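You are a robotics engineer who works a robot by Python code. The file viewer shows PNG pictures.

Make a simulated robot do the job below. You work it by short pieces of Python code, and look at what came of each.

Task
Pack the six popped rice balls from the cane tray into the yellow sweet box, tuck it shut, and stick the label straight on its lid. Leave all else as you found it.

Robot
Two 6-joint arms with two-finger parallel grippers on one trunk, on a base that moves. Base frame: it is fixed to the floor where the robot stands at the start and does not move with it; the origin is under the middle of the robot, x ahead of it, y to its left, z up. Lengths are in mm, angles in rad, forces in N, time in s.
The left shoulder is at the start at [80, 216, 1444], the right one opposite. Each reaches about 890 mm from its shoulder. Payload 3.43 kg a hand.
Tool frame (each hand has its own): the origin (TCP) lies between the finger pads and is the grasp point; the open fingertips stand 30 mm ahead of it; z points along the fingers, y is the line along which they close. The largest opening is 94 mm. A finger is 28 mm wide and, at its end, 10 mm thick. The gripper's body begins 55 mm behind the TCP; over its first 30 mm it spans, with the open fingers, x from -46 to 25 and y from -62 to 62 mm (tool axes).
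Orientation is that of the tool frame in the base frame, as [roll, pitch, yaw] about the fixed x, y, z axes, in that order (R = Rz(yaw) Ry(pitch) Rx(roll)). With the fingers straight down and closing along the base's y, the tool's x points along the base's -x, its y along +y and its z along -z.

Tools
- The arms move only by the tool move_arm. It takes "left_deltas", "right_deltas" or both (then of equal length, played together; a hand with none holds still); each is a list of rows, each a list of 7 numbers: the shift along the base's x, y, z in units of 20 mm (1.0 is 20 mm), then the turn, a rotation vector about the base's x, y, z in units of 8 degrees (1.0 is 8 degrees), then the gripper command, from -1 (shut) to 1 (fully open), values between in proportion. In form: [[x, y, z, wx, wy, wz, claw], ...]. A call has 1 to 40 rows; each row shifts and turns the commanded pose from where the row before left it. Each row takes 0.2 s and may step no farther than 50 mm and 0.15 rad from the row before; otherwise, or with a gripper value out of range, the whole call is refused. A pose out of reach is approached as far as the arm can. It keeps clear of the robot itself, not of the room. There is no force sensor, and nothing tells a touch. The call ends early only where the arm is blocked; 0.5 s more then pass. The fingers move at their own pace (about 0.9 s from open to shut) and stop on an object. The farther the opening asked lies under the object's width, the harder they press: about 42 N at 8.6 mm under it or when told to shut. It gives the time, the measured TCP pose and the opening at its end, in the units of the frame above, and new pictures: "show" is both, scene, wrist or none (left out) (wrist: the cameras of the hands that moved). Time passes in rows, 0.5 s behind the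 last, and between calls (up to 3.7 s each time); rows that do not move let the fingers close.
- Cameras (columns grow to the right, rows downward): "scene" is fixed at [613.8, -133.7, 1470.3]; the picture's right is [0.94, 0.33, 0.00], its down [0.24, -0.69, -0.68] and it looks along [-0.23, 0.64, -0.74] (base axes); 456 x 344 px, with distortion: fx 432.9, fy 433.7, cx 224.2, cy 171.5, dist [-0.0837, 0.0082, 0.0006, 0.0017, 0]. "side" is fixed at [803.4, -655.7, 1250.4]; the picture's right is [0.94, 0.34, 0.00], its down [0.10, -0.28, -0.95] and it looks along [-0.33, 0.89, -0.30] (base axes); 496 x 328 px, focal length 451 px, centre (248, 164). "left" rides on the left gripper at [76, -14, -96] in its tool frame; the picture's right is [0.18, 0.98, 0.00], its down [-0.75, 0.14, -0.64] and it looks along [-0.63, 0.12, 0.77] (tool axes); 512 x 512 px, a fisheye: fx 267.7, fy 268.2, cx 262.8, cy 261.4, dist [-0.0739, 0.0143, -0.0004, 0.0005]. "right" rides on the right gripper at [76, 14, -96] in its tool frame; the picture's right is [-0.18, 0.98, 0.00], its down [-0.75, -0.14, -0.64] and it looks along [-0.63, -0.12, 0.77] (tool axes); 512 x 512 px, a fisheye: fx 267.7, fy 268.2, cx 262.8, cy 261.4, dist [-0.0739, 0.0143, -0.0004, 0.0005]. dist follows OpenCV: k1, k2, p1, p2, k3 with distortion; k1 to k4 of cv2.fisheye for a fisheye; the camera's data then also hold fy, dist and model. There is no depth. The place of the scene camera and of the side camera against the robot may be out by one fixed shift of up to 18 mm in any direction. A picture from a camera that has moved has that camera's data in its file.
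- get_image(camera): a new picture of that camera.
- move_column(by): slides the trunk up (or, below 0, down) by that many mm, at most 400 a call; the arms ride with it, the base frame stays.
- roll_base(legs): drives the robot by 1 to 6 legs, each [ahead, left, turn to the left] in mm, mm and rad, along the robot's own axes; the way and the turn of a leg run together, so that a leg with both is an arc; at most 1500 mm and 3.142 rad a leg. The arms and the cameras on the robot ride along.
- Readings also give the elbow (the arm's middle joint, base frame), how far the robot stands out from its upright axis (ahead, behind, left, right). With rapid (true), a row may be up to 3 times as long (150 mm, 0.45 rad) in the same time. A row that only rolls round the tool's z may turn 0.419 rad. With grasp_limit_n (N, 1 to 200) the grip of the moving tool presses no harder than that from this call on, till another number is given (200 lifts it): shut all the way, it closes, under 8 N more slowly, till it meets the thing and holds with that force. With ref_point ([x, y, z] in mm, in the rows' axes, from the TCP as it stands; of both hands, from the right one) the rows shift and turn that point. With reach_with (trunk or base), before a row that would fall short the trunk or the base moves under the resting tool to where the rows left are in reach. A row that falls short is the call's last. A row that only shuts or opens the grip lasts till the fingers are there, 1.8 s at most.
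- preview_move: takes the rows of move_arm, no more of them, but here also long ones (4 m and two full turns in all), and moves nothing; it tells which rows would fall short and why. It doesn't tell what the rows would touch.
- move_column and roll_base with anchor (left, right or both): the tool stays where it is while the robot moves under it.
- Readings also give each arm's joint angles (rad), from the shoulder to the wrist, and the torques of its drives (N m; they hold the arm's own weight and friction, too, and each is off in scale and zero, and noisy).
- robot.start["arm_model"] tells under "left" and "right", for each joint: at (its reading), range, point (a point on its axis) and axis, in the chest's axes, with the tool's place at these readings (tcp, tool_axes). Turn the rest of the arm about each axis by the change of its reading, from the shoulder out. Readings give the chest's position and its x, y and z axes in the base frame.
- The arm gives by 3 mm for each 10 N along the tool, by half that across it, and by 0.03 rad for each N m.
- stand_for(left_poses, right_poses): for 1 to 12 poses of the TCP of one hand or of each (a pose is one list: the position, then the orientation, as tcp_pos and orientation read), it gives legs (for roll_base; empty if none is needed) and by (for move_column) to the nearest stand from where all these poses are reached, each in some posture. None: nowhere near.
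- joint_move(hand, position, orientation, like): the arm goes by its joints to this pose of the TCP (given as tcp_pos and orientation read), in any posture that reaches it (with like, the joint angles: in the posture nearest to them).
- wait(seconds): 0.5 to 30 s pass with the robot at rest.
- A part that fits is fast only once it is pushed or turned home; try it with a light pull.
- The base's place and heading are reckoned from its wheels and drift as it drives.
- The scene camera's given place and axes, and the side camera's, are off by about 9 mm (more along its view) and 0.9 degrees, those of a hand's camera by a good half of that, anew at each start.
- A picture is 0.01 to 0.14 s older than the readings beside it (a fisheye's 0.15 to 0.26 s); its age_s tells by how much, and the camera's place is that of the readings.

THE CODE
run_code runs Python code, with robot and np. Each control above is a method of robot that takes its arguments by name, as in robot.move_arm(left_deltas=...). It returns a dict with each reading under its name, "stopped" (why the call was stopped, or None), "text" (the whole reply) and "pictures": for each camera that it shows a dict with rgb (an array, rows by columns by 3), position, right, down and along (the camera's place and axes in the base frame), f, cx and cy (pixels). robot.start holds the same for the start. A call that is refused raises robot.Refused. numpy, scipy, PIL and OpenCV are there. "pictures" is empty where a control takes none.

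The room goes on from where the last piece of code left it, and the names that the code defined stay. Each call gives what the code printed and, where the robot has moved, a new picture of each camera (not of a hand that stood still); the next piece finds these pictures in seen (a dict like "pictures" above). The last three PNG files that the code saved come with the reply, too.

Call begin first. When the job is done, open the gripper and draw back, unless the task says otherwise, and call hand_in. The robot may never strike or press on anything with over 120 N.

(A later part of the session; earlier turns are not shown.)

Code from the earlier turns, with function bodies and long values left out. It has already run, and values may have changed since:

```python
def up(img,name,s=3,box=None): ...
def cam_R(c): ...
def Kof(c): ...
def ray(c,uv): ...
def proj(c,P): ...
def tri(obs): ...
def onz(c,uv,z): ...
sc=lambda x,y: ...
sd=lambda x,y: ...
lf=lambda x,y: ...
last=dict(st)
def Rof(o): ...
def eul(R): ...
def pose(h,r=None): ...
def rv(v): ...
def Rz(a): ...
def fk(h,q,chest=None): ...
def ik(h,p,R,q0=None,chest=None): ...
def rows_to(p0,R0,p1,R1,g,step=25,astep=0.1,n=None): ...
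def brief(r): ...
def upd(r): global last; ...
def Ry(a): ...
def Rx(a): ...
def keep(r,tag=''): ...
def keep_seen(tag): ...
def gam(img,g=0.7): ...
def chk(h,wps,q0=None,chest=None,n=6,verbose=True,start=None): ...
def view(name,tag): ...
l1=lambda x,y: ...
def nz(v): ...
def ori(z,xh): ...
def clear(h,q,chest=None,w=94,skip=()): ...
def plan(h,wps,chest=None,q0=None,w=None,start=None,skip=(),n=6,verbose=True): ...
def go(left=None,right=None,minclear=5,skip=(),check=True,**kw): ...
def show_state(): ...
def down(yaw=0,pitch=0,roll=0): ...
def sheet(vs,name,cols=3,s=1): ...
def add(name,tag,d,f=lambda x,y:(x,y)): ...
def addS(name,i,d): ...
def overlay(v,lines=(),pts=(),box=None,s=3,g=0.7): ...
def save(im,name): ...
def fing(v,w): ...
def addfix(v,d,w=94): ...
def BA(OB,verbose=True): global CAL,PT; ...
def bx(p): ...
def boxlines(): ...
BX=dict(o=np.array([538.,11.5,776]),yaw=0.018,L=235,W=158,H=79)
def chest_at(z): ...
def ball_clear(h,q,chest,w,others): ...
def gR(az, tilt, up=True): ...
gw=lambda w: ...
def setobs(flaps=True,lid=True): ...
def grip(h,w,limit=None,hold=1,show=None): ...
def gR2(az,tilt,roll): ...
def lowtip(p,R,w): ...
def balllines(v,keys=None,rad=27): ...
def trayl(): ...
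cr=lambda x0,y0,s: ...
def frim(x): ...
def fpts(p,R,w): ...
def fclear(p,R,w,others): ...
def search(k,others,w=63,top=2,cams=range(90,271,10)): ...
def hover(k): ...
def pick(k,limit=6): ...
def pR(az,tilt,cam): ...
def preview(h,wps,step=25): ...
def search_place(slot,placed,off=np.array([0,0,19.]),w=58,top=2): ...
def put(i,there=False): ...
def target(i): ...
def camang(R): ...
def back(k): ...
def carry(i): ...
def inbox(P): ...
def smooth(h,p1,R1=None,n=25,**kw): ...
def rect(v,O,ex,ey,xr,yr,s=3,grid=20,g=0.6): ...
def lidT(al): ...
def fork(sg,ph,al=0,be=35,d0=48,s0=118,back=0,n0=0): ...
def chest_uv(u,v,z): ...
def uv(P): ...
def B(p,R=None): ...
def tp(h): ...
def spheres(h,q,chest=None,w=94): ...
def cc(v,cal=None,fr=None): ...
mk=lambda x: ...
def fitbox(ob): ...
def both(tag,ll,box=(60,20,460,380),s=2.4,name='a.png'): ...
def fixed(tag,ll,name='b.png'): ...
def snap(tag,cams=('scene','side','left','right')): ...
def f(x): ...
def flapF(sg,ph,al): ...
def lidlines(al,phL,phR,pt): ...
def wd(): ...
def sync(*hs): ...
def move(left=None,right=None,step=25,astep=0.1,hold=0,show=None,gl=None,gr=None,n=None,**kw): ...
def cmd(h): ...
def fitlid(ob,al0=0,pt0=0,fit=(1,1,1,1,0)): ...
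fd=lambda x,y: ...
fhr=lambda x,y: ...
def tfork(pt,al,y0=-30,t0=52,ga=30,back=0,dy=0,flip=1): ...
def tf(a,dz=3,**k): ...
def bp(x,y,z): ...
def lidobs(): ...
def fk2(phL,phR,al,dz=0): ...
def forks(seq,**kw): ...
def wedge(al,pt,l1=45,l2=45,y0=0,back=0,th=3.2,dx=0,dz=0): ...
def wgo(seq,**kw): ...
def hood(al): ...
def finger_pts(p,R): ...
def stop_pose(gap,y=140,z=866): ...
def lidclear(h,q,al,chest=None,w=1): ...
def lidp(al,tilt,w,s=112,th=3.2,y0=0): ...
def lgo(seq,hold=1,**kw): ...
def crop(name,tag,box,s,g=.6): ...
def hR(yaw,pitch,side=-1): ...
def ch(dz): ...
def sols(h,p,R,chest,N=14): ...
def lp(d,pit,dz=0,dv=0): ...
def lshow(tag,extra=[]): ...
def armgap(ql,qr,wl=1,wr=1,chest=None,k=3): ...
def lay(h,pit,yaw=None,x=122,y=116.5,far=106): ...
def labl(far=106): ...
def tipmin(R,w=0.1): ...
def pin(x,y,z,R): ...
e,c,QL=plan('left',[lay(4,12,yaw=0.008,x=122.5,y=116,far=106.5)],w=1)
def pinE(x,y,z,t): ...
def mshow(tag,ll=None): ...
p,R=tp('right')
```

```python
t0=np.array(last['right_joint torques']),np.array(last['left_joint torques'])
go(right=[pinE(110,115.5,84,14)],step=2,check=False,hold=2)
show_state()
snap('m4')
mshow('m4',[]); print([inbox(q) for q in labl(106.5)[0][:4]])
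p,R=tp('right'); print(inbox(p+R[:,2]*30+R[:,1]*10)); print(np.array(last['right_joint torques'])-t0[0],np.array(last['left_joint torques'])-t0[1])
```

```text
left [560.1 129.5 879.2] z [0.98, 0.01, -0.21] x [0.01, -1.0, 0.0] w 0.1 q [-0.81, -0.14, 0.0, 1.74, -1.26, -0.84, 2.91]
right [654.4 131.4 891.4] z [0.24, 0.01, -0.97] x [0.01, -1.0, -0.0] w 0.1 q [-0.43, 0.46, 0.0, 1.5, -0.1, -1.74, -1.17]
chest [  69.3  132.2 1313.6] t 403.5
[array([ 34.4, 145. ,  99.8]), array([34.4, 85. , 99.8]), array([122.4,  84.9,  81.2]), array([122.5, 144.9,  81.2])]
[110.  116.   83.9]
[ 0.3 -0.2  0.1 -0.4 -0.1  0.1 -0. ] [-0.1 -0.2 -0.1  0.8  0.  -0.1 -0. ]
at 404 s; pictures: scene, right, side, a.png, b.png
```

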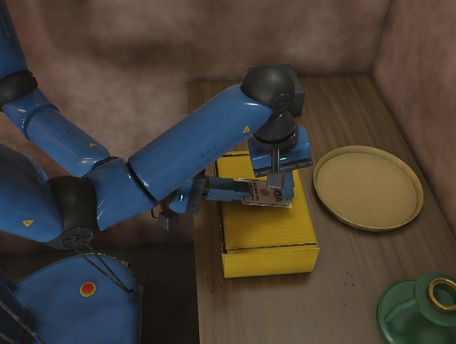

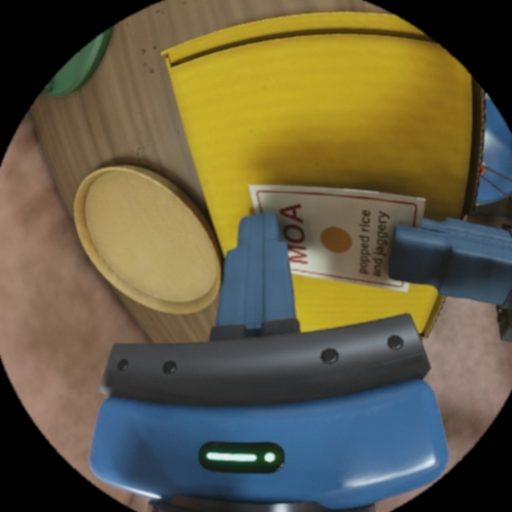

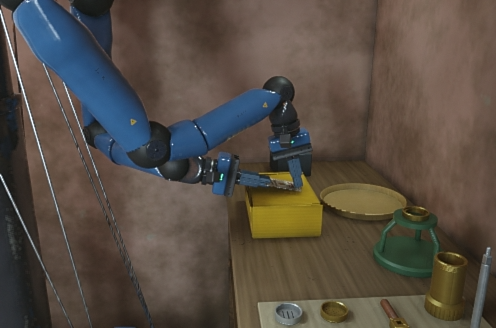

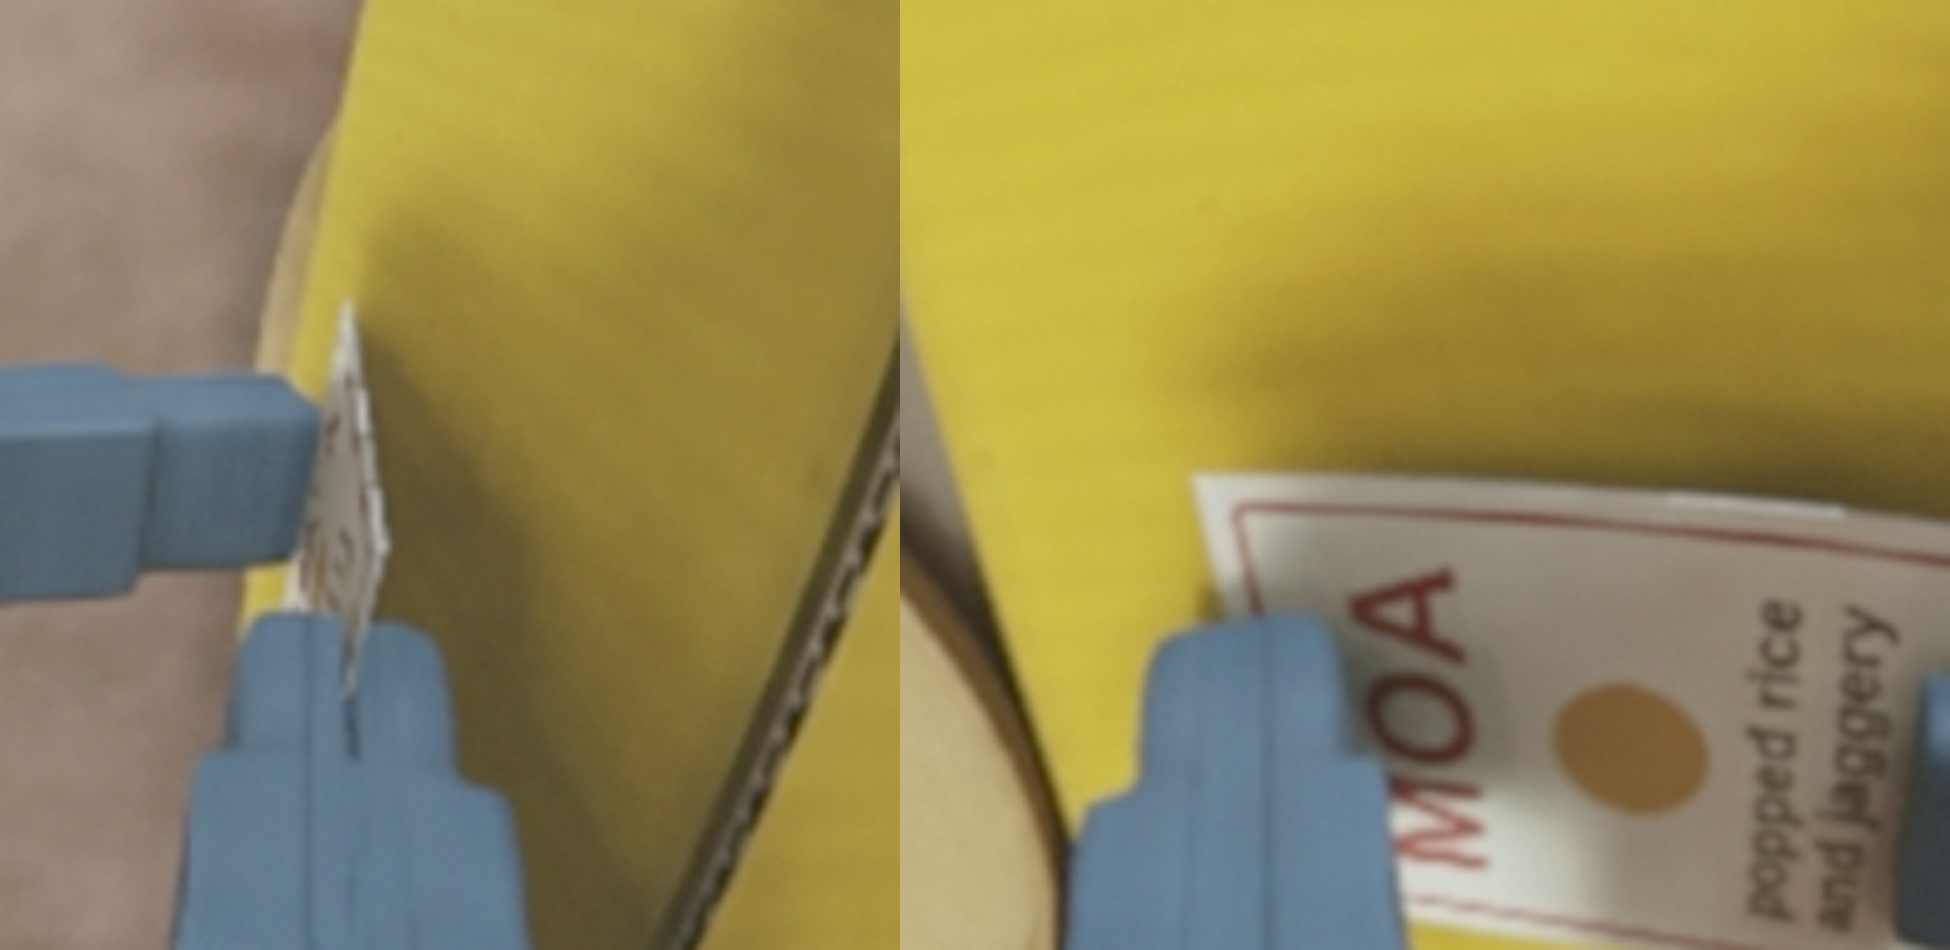

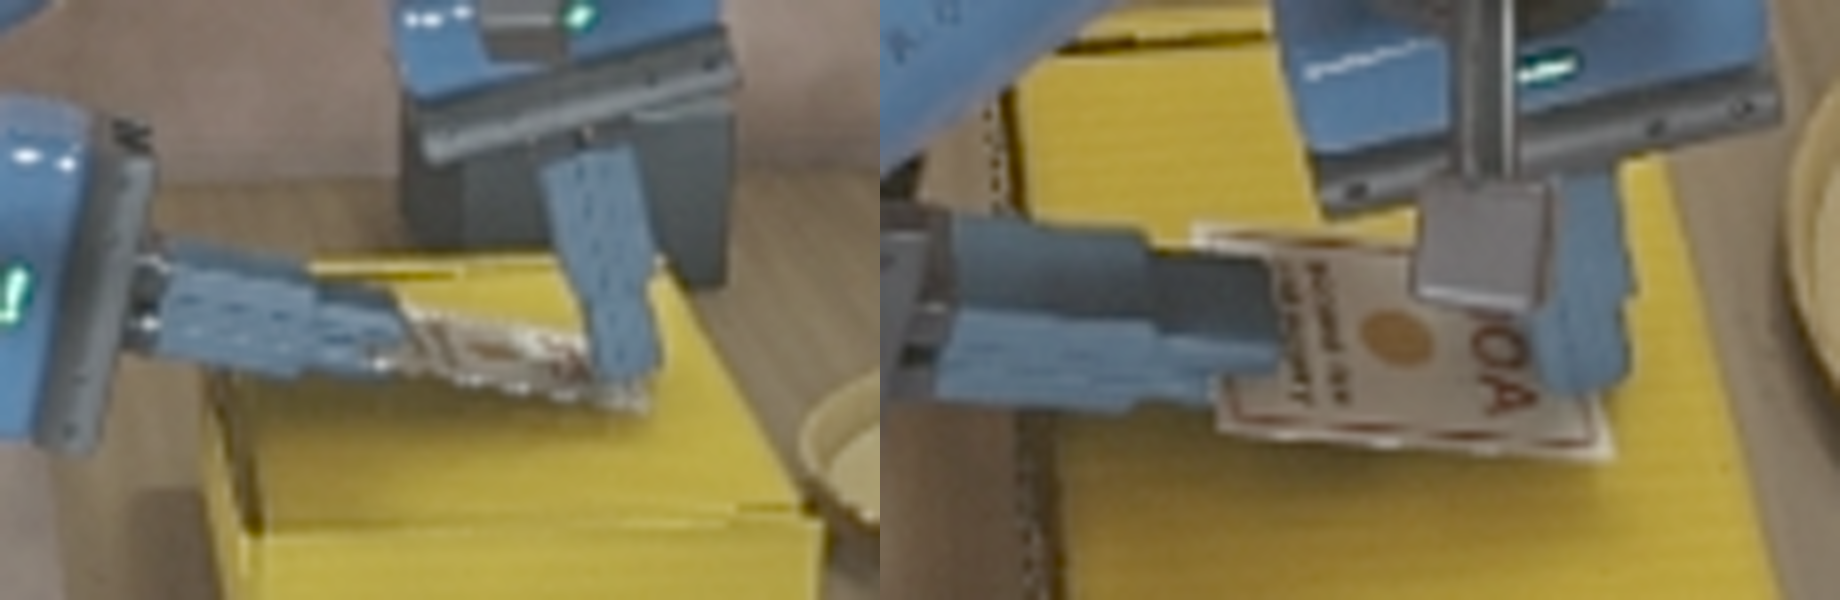

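```python
go(right=[pinE(110,115.5,81,14)],step=1.5,check=False,hold=2)
show_state()
snap('m5')
mshow('m5',[]); print([inbox(q) for q in labl(106.5)[0][:4]])
p,R=tp('right'); print(inbox(p+R[:,2]*30+R[:,1]*10)); print(np.array(last['right_joint torques'])-t0[0],np.array(last['left_joint torques'])-t0[1])
```

```text
left [560.1 129.5 879.1] z [0.98, 0.01, -0.21] x [0.01, -1.0, 0.0] w 0.1 q [-0.81, -0.14, 0.0, 1.74, -1.26, -0.84, 2.92]
right [654.4 130.9 891. ] z [0.24, 0.01, -0.97] x [0.01, -1.0, -0.0] w 0.1 q [-0.43, 0.46, 0.0, 1.5, -0.1, -1.73, -1.17]
chest [  68.7  132.3 1313.9] t 404.4
[array([ 34.4, 145. ,  99.7]), array([34.4, 85. , 99.7]), array([122.4,  84.9,  81.1]), array([122.5, 144.9,  81.1])]
[109.9 115.6  83.5]
[-0.1 -2.1  0.  -1.3  0.1  0.  -0. ] [-0.2  0.2 -0.2  1.1 -0.1 -0.  -0. ]
at 404 s; pictures: scene, side, a.png, b.png
```

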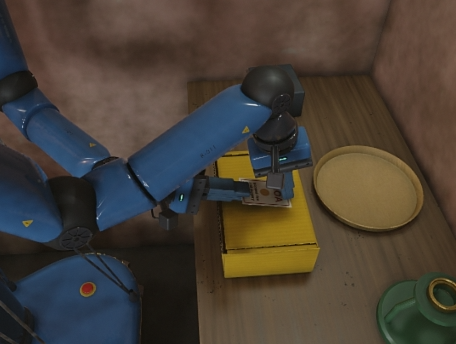

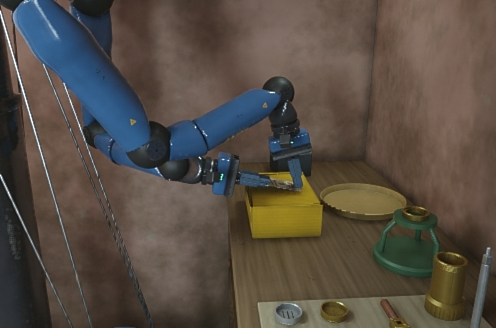

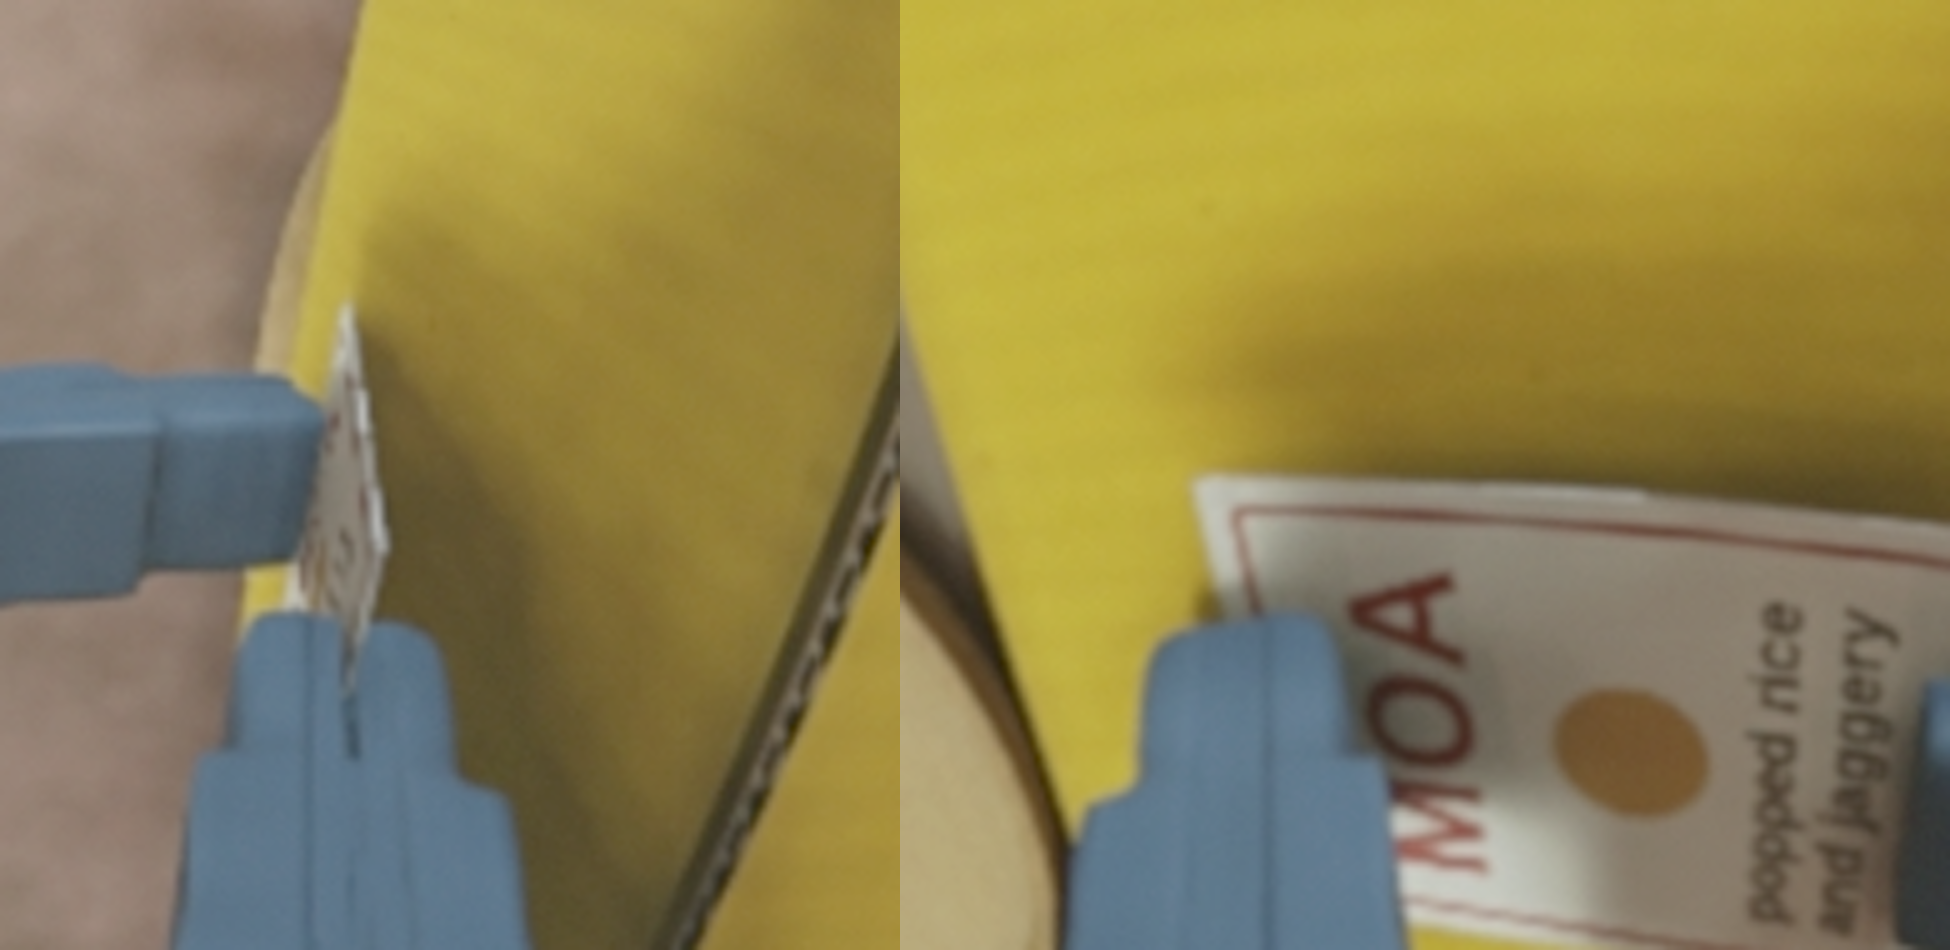

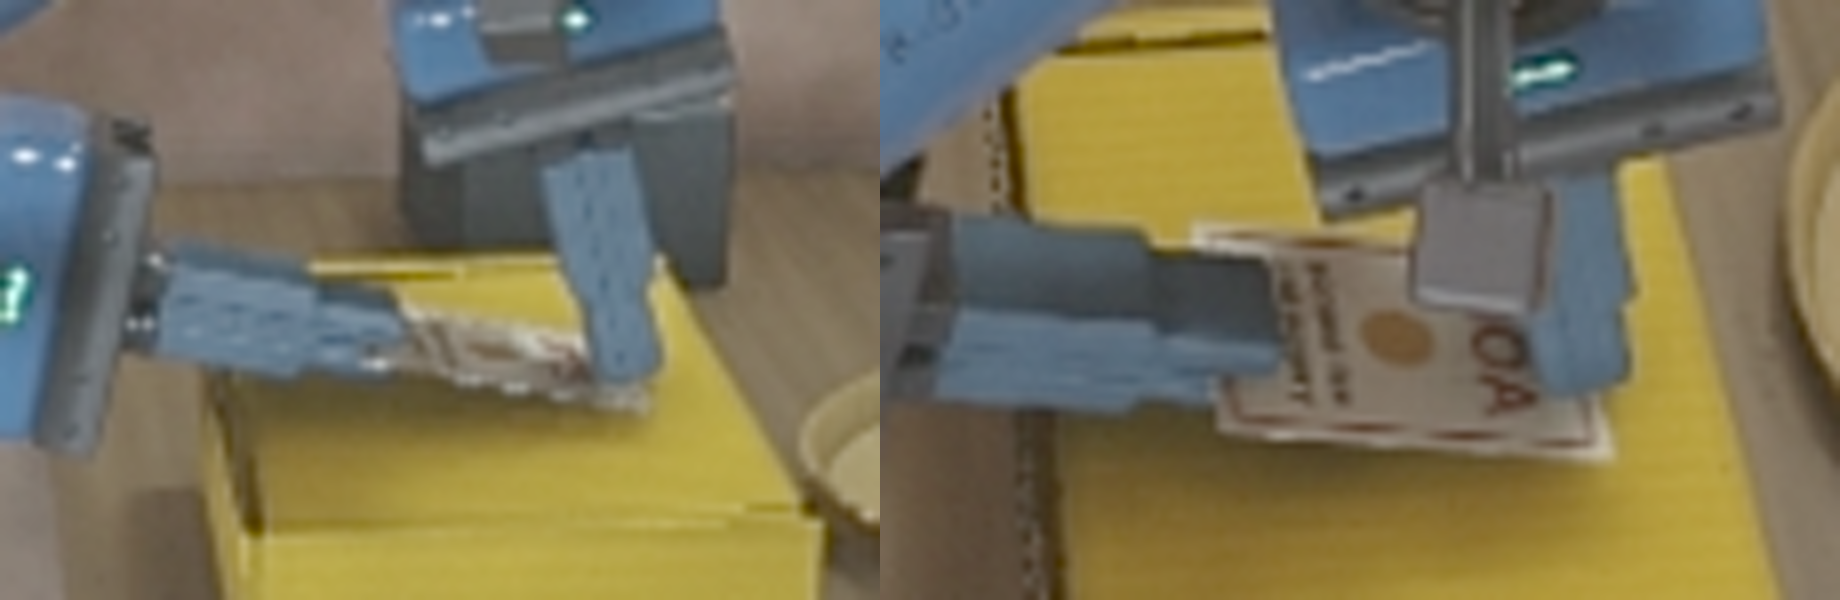

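```python
grip('left',8,hold=3)
show_state()
snap('m6')
mshow('m6',[])
p,R=tp('right'); print(inbox(p+R[:,2]*30+R[:,1]*10)); print(np.array(last['right_joint torques'])-t0[0],np.array(last['left_joint torques'])-t0[1])
```

```text
left width 7.9 stopped None
left [559.9 129.5 878.9] z [0.98, 0.01, -0.21] x [0.01, -1.0, 0.0] w 7.9 q [-0.81, -0.14, 0.0, 1.74, -1.26, -0.84, 2.92]
right [654.4 130.9 890.6] z [0.24, 0.01, -0.97] x [0.01, -1.0, -0.0] w 0.1 q [-0.43, 0.46, 0.0, 1.5, -0.1, -1.73, -1.17]
chest [  68.7  132.3 1313.8] t 405.4
[109.9 115.6  83.1]
[ 0.  -1.9  0.1 -1.2  0.1  0.  -0. ] [-0.   0.7 -0.3  1.4 -0.1  0.  -0.1]
at 405 s; pictures: scene, left, side, a.png, b.png
```

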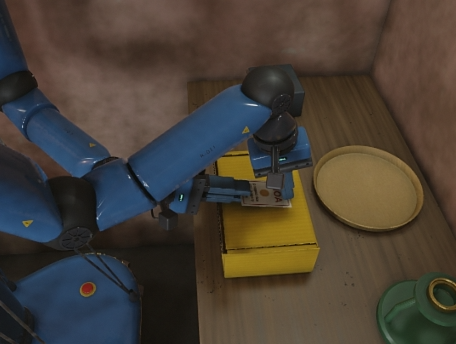

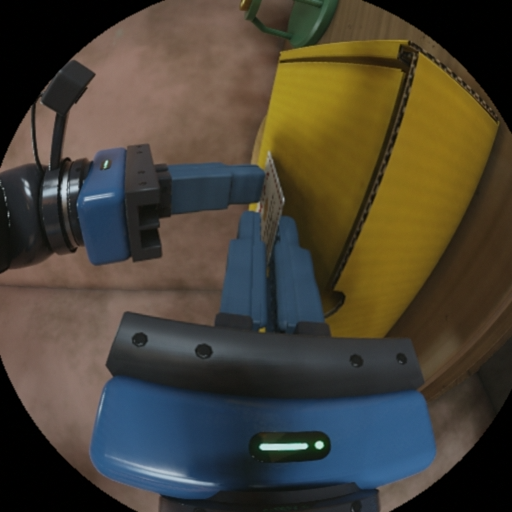

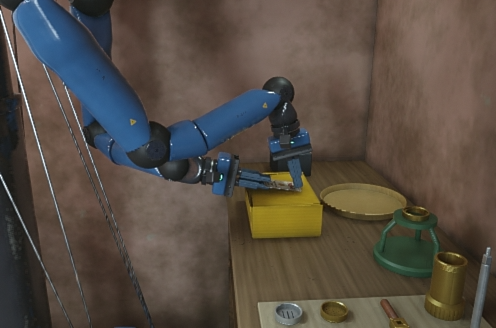

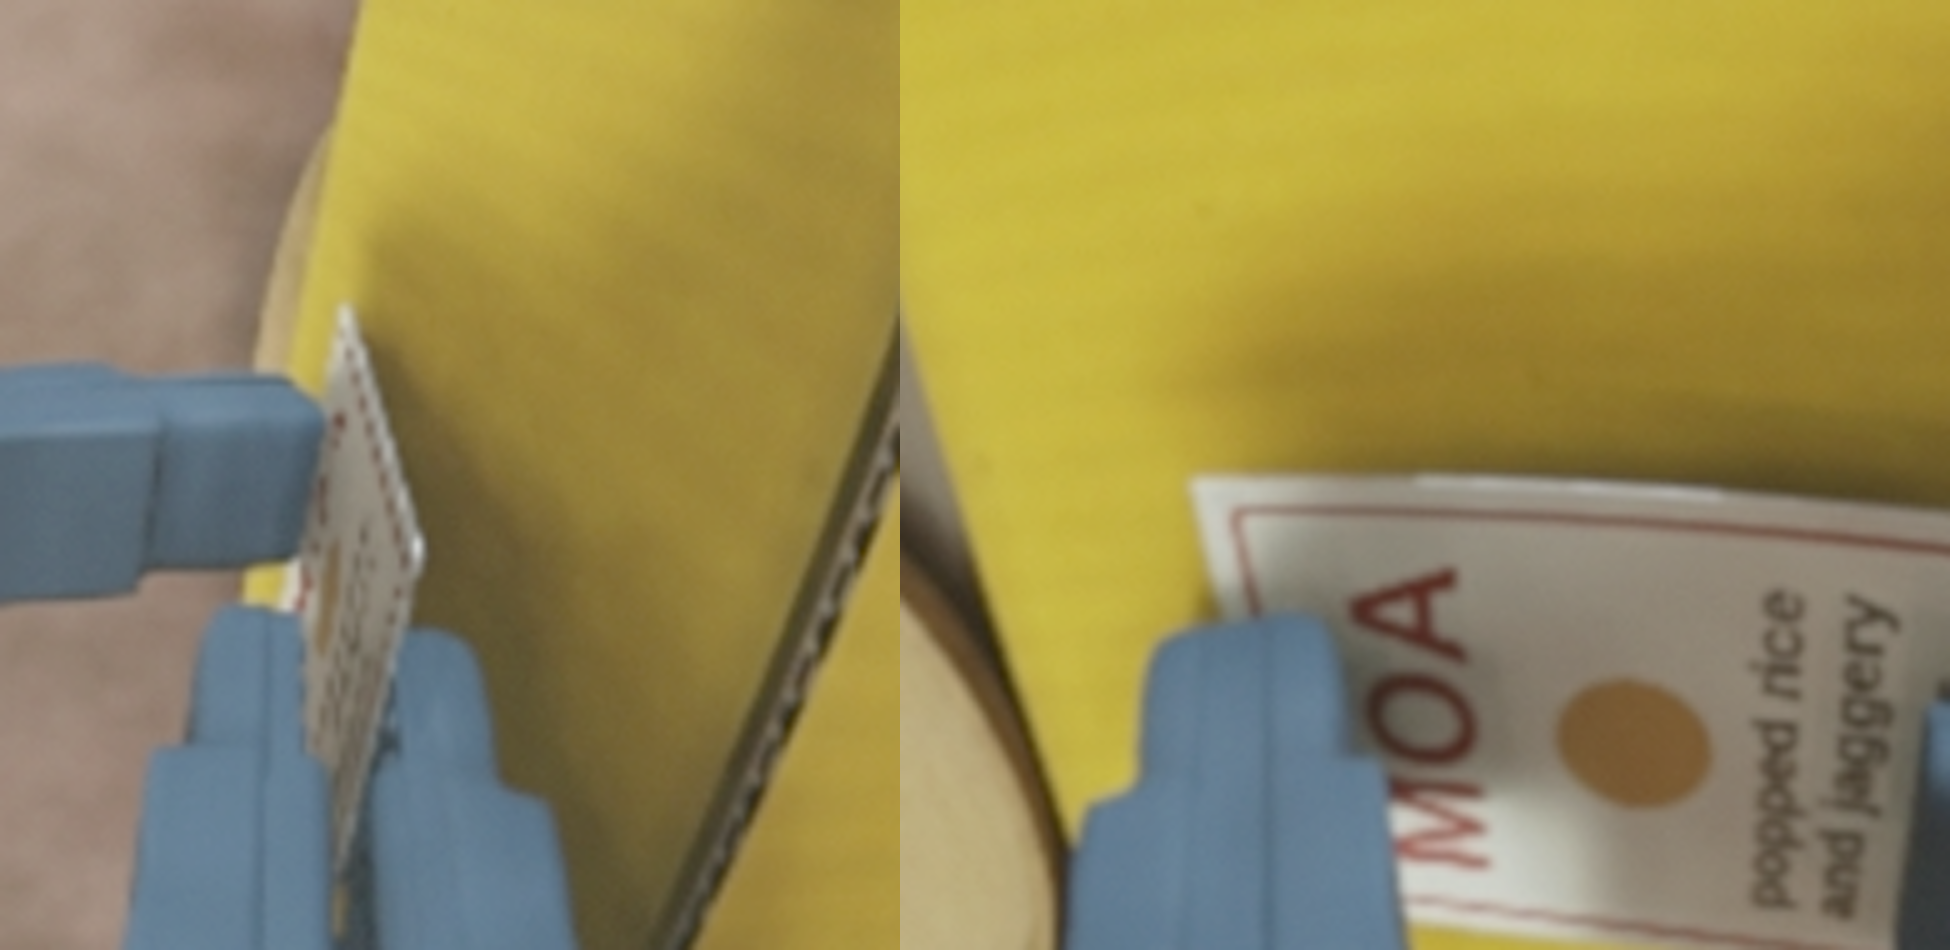

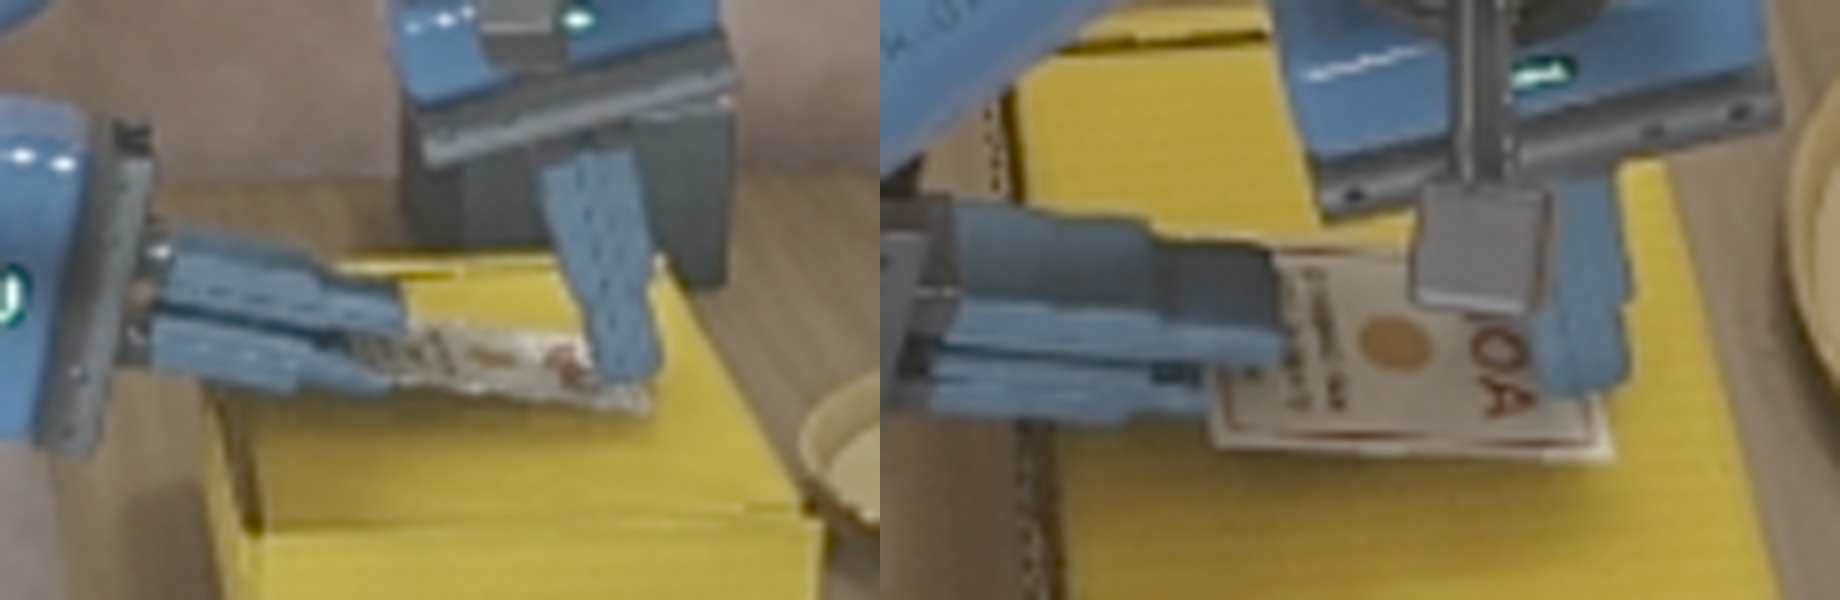

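```python
ex=Rz(BX['yaw'])[:,0]
p,R=cmd('left')
wl=[(p-ex*10,R),(p-ex*26+[0,0,1],R)]
plan('left',wl,w=8)
go(left=wl,right=[pinE(110,115.5,80,14),pinE(110,115.5,79.5,14)],step=3,check=False,hold=2)
show_state()
snap('m7')
mshow('m7',[])
p,R=tp('right'); print(inbox(p+R[:,2]*30+R[:,1]*10)); print(np.array(last['right_joint torques'])-t0[0],np.array(last['left_joint torques'])-t0[1])
```

```text
left 0 [-0.83, -0.16, 0.0, 1.76, -1.26, -0.86, 2.91] [('finger/top', 2), ('finger/bfront', 5), ('body/bfront', 41)]
left 1 [-0.87, -0.19, 0.0, 1.79, -1.27, -0.9, 2.92] [('finger/top', 5), ('finger/bfront', 8), ('body/bfront', 52)]
ik err 0.0
off cmd left [ 0.1 -0.8 -3.7] [-0.1 -0.1  0.1]
left [534.2 130.1 879.4] z [0.98, 0.01, -0.21] x [0.01, -1.0, 0.0] w 7.8 q [-0.87, -0.18, 0.0, 1.78, -1.28, -0.9, 2.94]
right [652.9 131.7 888.2] z [0.24, 0.01, -0.97] x [0.01, -1.0, -0.0] w 0.1 q [-0.43, 0.46, 0.0, 1.49, -0.1, -1.73, -1.17]
chest [  68.8  132.4 1313.9] t 408.1
[108.5 116.3  80.7]
[-0.1 -2.1  0.  -1.2  0.1 -0.1  0. ] [-0.1 -0.3 -0.4  0.5 -0.1 -0.1 -0.1]
at 408 s; pictures: scene, left, side, a.png, b.png
```

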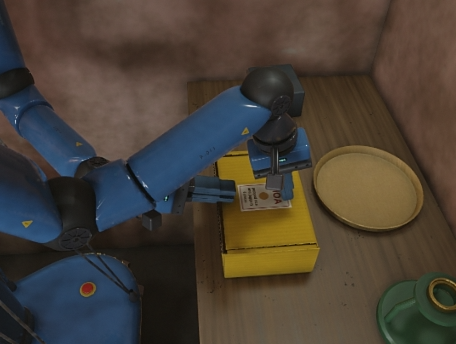

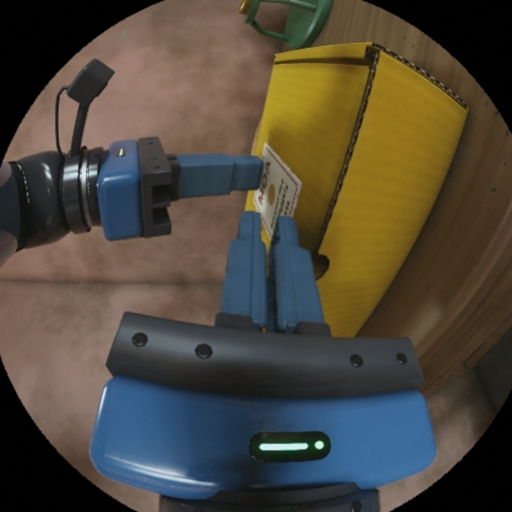

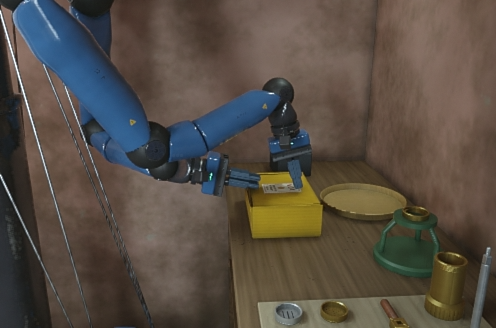

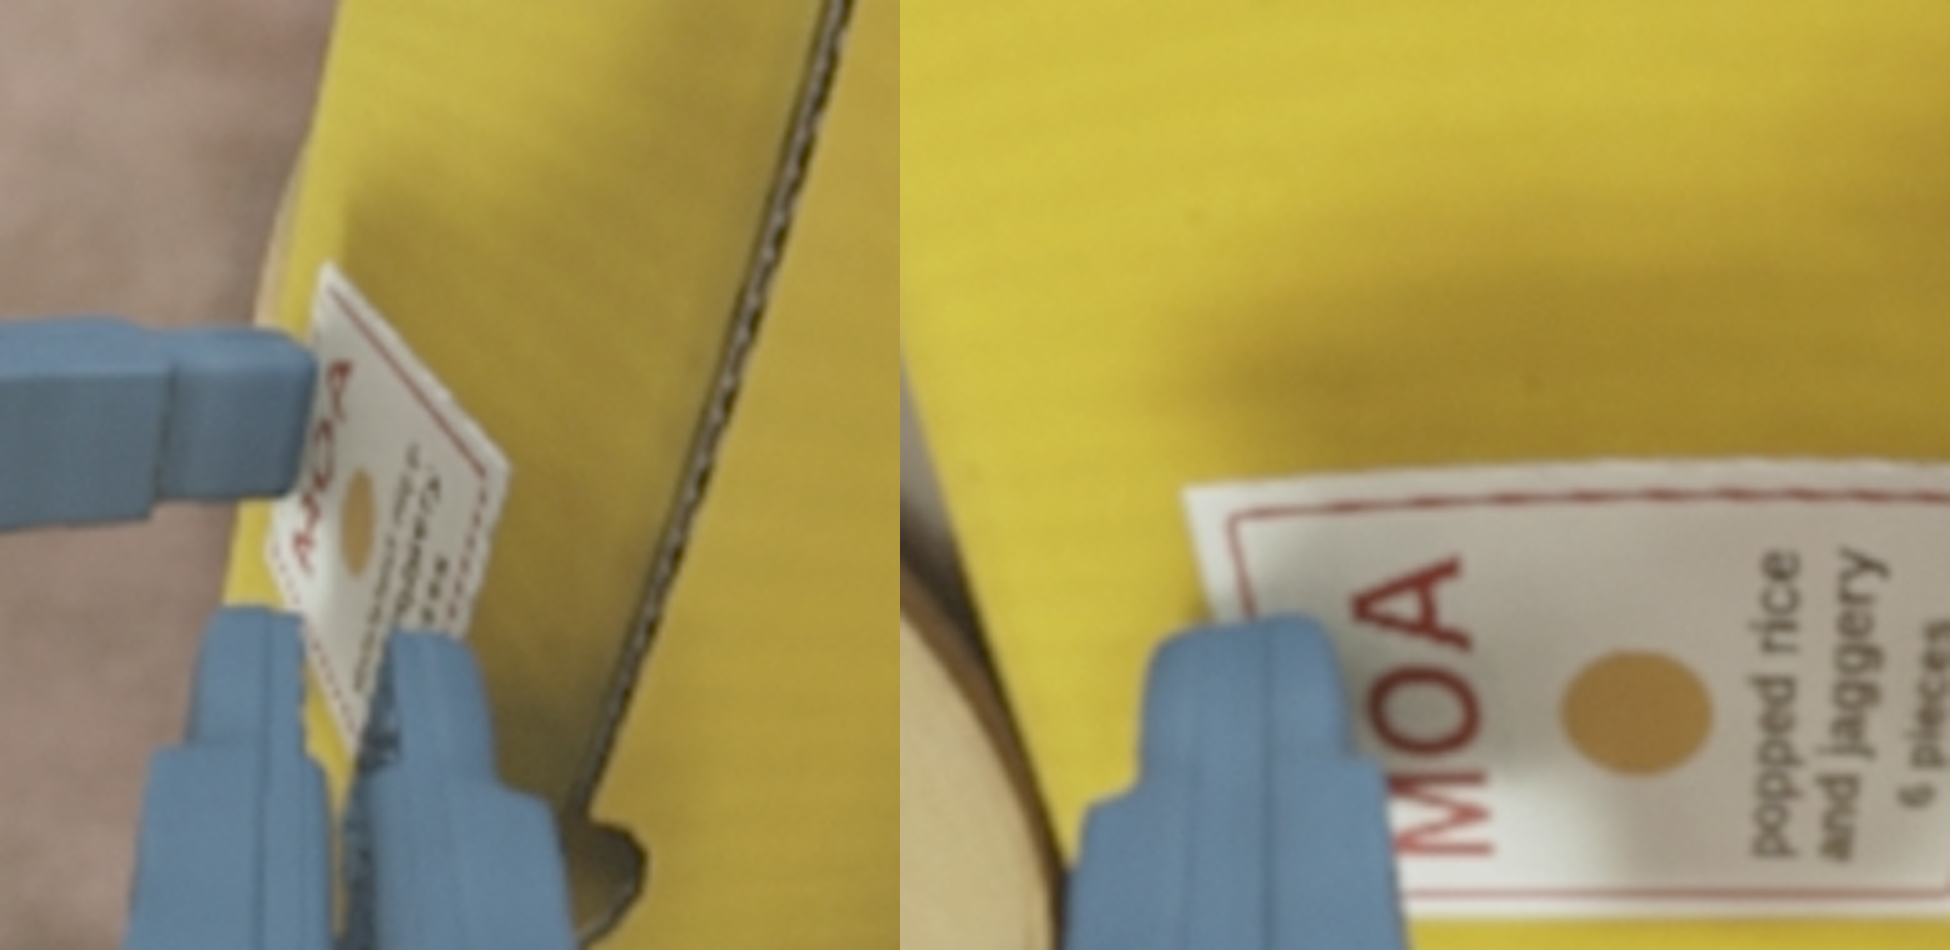

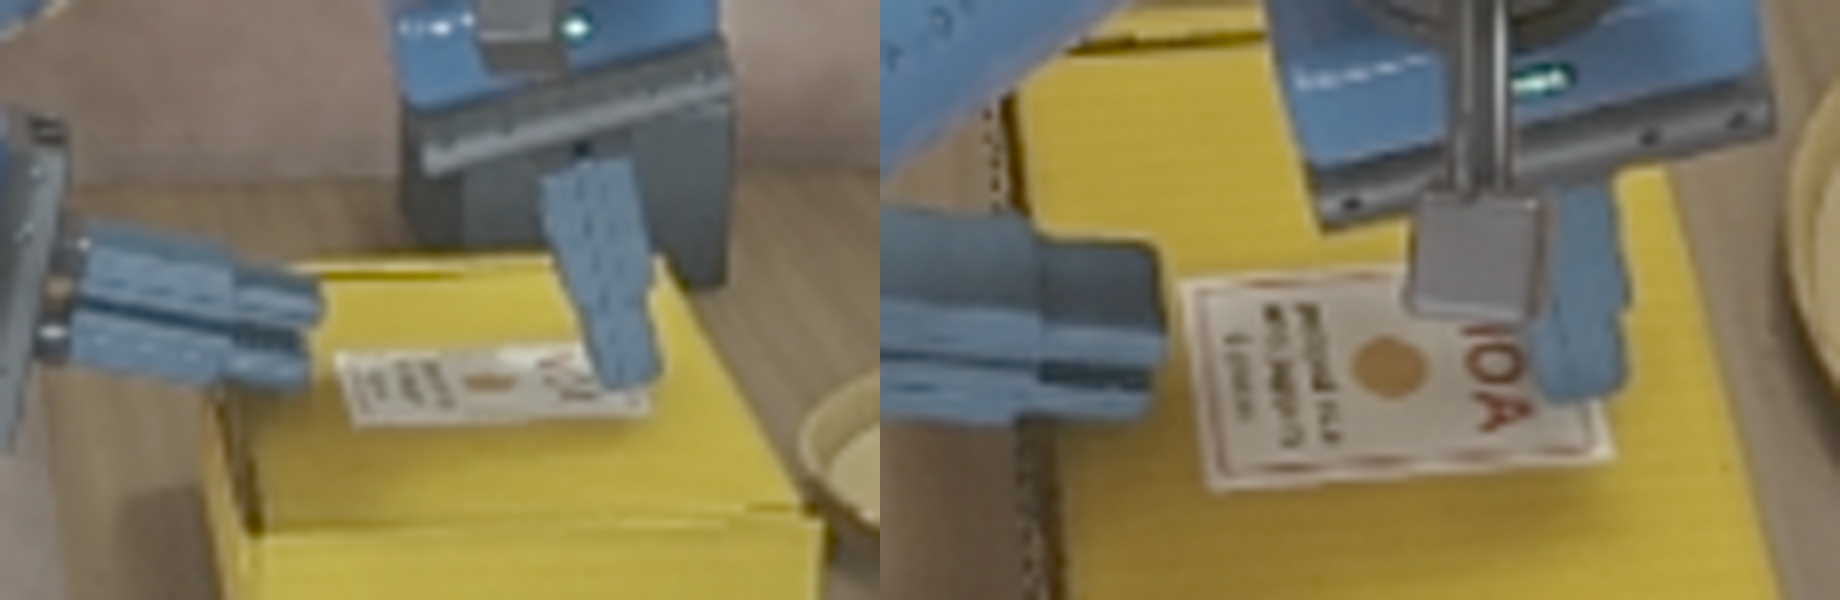

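```python
p,R=cmd('left')
wl=[(p+[-5,30,12],hR(0.01,np.radians(14))),(np.array([520,300,905.]),hR(-0.25,np.radians(28))),(np.array([545,340,905.]),hR(-0.7,np.radians(35)))]
e,c,QL=plan('left',wl,w=8); print([armgap(q,last['right_joint angles'],k=1) for q in QL[::2]])
if e<1 and c>0: go(left=wl,step=20,astep=0.08,check=False)
show_state()
snap('m8')
ex,ey=Rz(BX['yaw'])[:,0],Rz(BX['yaw'])[:,1]
def top(name,tag,z=80.5,s=3.5): return rect(view(name,tag),bx((0,0,z)),ey,ex,(250,-20),(175,-20),s,grid=20)
save(np.hstack([top('right','m8'),top('scene','m8')]),'a.png')
```

```text
left 0 [-0.81, -0.26, 0.0, 1.91, -1.17, -0.87, 2.81] [('finger/top', 4), ('finger/bfront', 10), ('finger/bL', 65)]
left 1 [-0.03, -0.44, 0.0, 2.22, 0.31, -0.74, 1.23] [('finger/top', 17), ('finger/bfront', 20), ('finger/bL', 21)]
left 2 [0.34, -0.17, 0.0, 2.08, 0.81, -1.38, 0.59] [('finger/top', 46), ('finger/bL', 46), ('finger/bfront', 48)]
ik err 0.0
[[('cam/fore', 43)], [('cam/fore', 39)], [('cam/fore', 35)], [('cam/fore', 40)], [('finger/body', 65)], [('finger/body', 100)], [('finger/body', 124)], [('finger/body', 132)], [('finger/body', 142)]]
off cmd left [ 0.2  0.1 -3.1] [-0.1  0.2 -0.3]
left [545.2 340.1 901.9] z [0.62, -0.53, -0.57] x [-0.65, -0.76, 0.0] w 7.8 q [0.35, -0.16, 0.0, 2.07, 0.82, -1.38, 0.58]
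right [652.9 131.7 888.1] z [0.24, 0.01, -0.97] x [0.01, -1.0, -0.0] w 0.1 q [-0.43, 0.46, 0.0, 1.49, -0.1, -1.73, -1.17]
chest [  68.8  132.4 1313.8] t 412.0
at 412 s; pictures: scene, left, side, a.png
```

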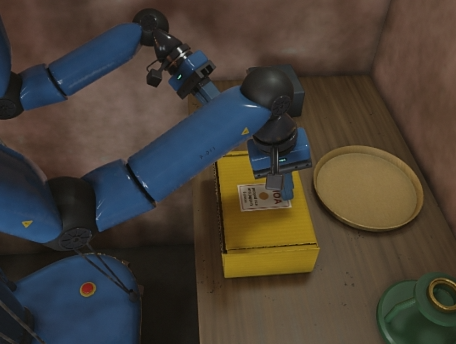

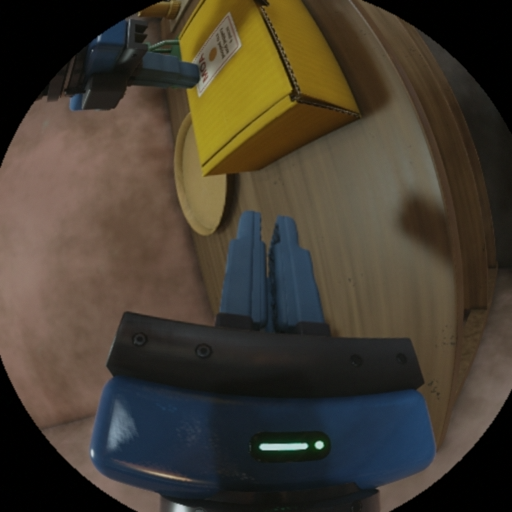

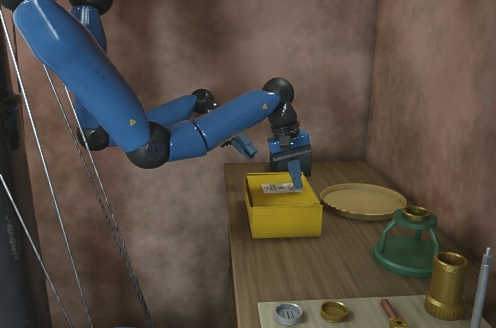

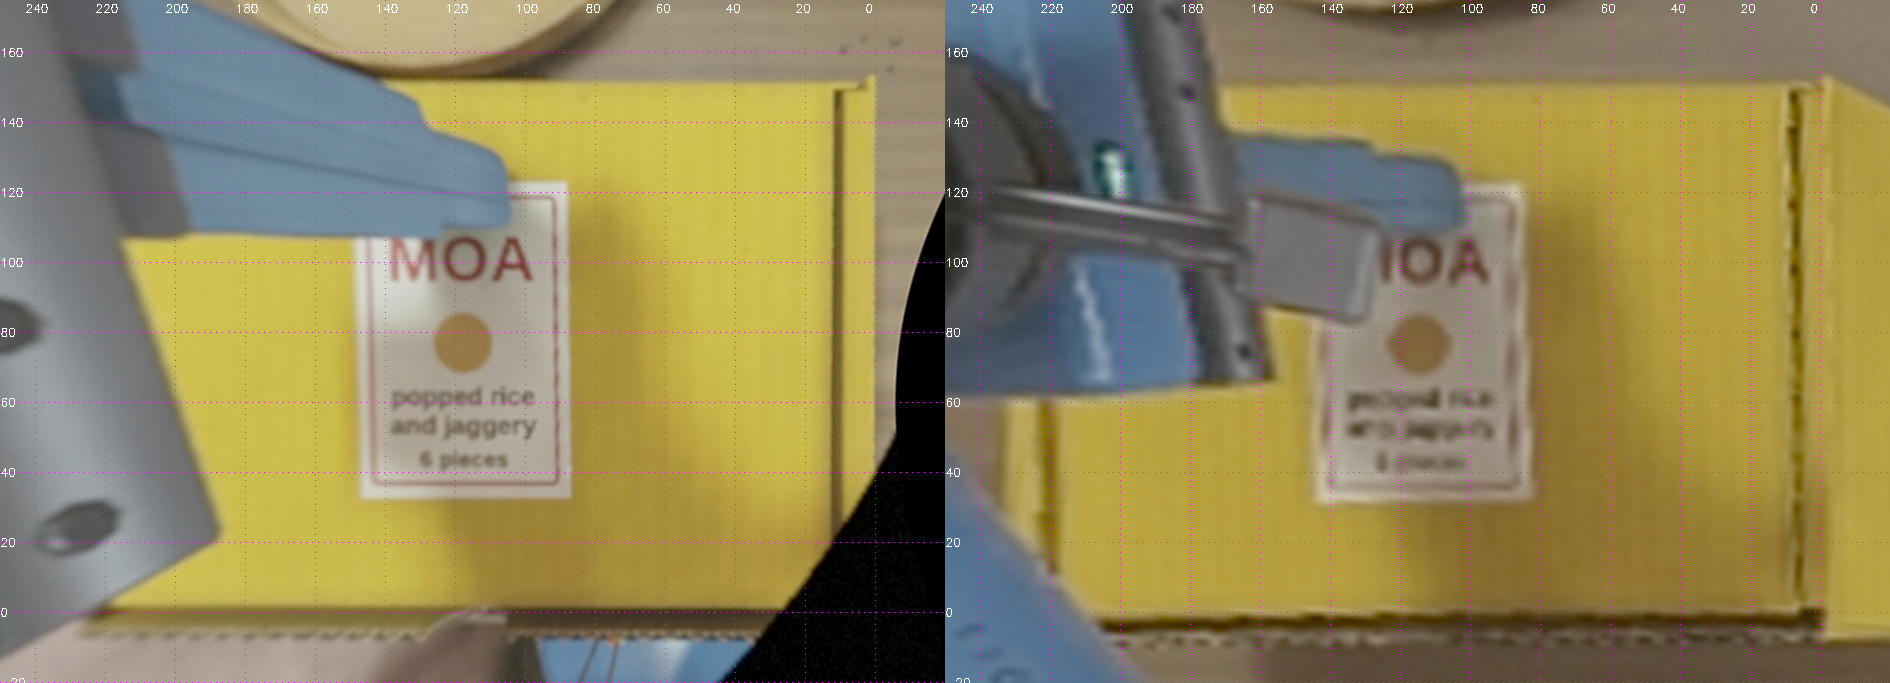

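```python
def tipz():
    p,R=tp('right'); return inbox(p+R[:,2]*30+R[:,1]*10)
for z in (78,76.5):
    go(right=[pinE(109,116,z,14)],step=1.5,check=False,hold=3)
    print(z,tipz(),np.array(last['right_joint torques'])-t0[0])
snap('m9')
def lidcmp(tags):
    save(np.vstack([np.hstack([crop('side',t,(225,160,335,215),8),crop('scene',t,(205,215,325,270),8)]) for t in tags]),'a.png')
lidcmp(['m8','m9'])
```

```text
78 [108.6 116.3  80.2] [-1.1 -2.2  0.1 -1.7  0.5  0.1  0. ]
off cmd right [ 0.2 -1.   4.1] [0.2 0.2 0.1]
76.5 [109.1 115.1  80.6] [-0.3 -3.3  0.1 -2.2  0.3 -0.1  0. ]
at 414 s; pictures: scene, side, a.png
```

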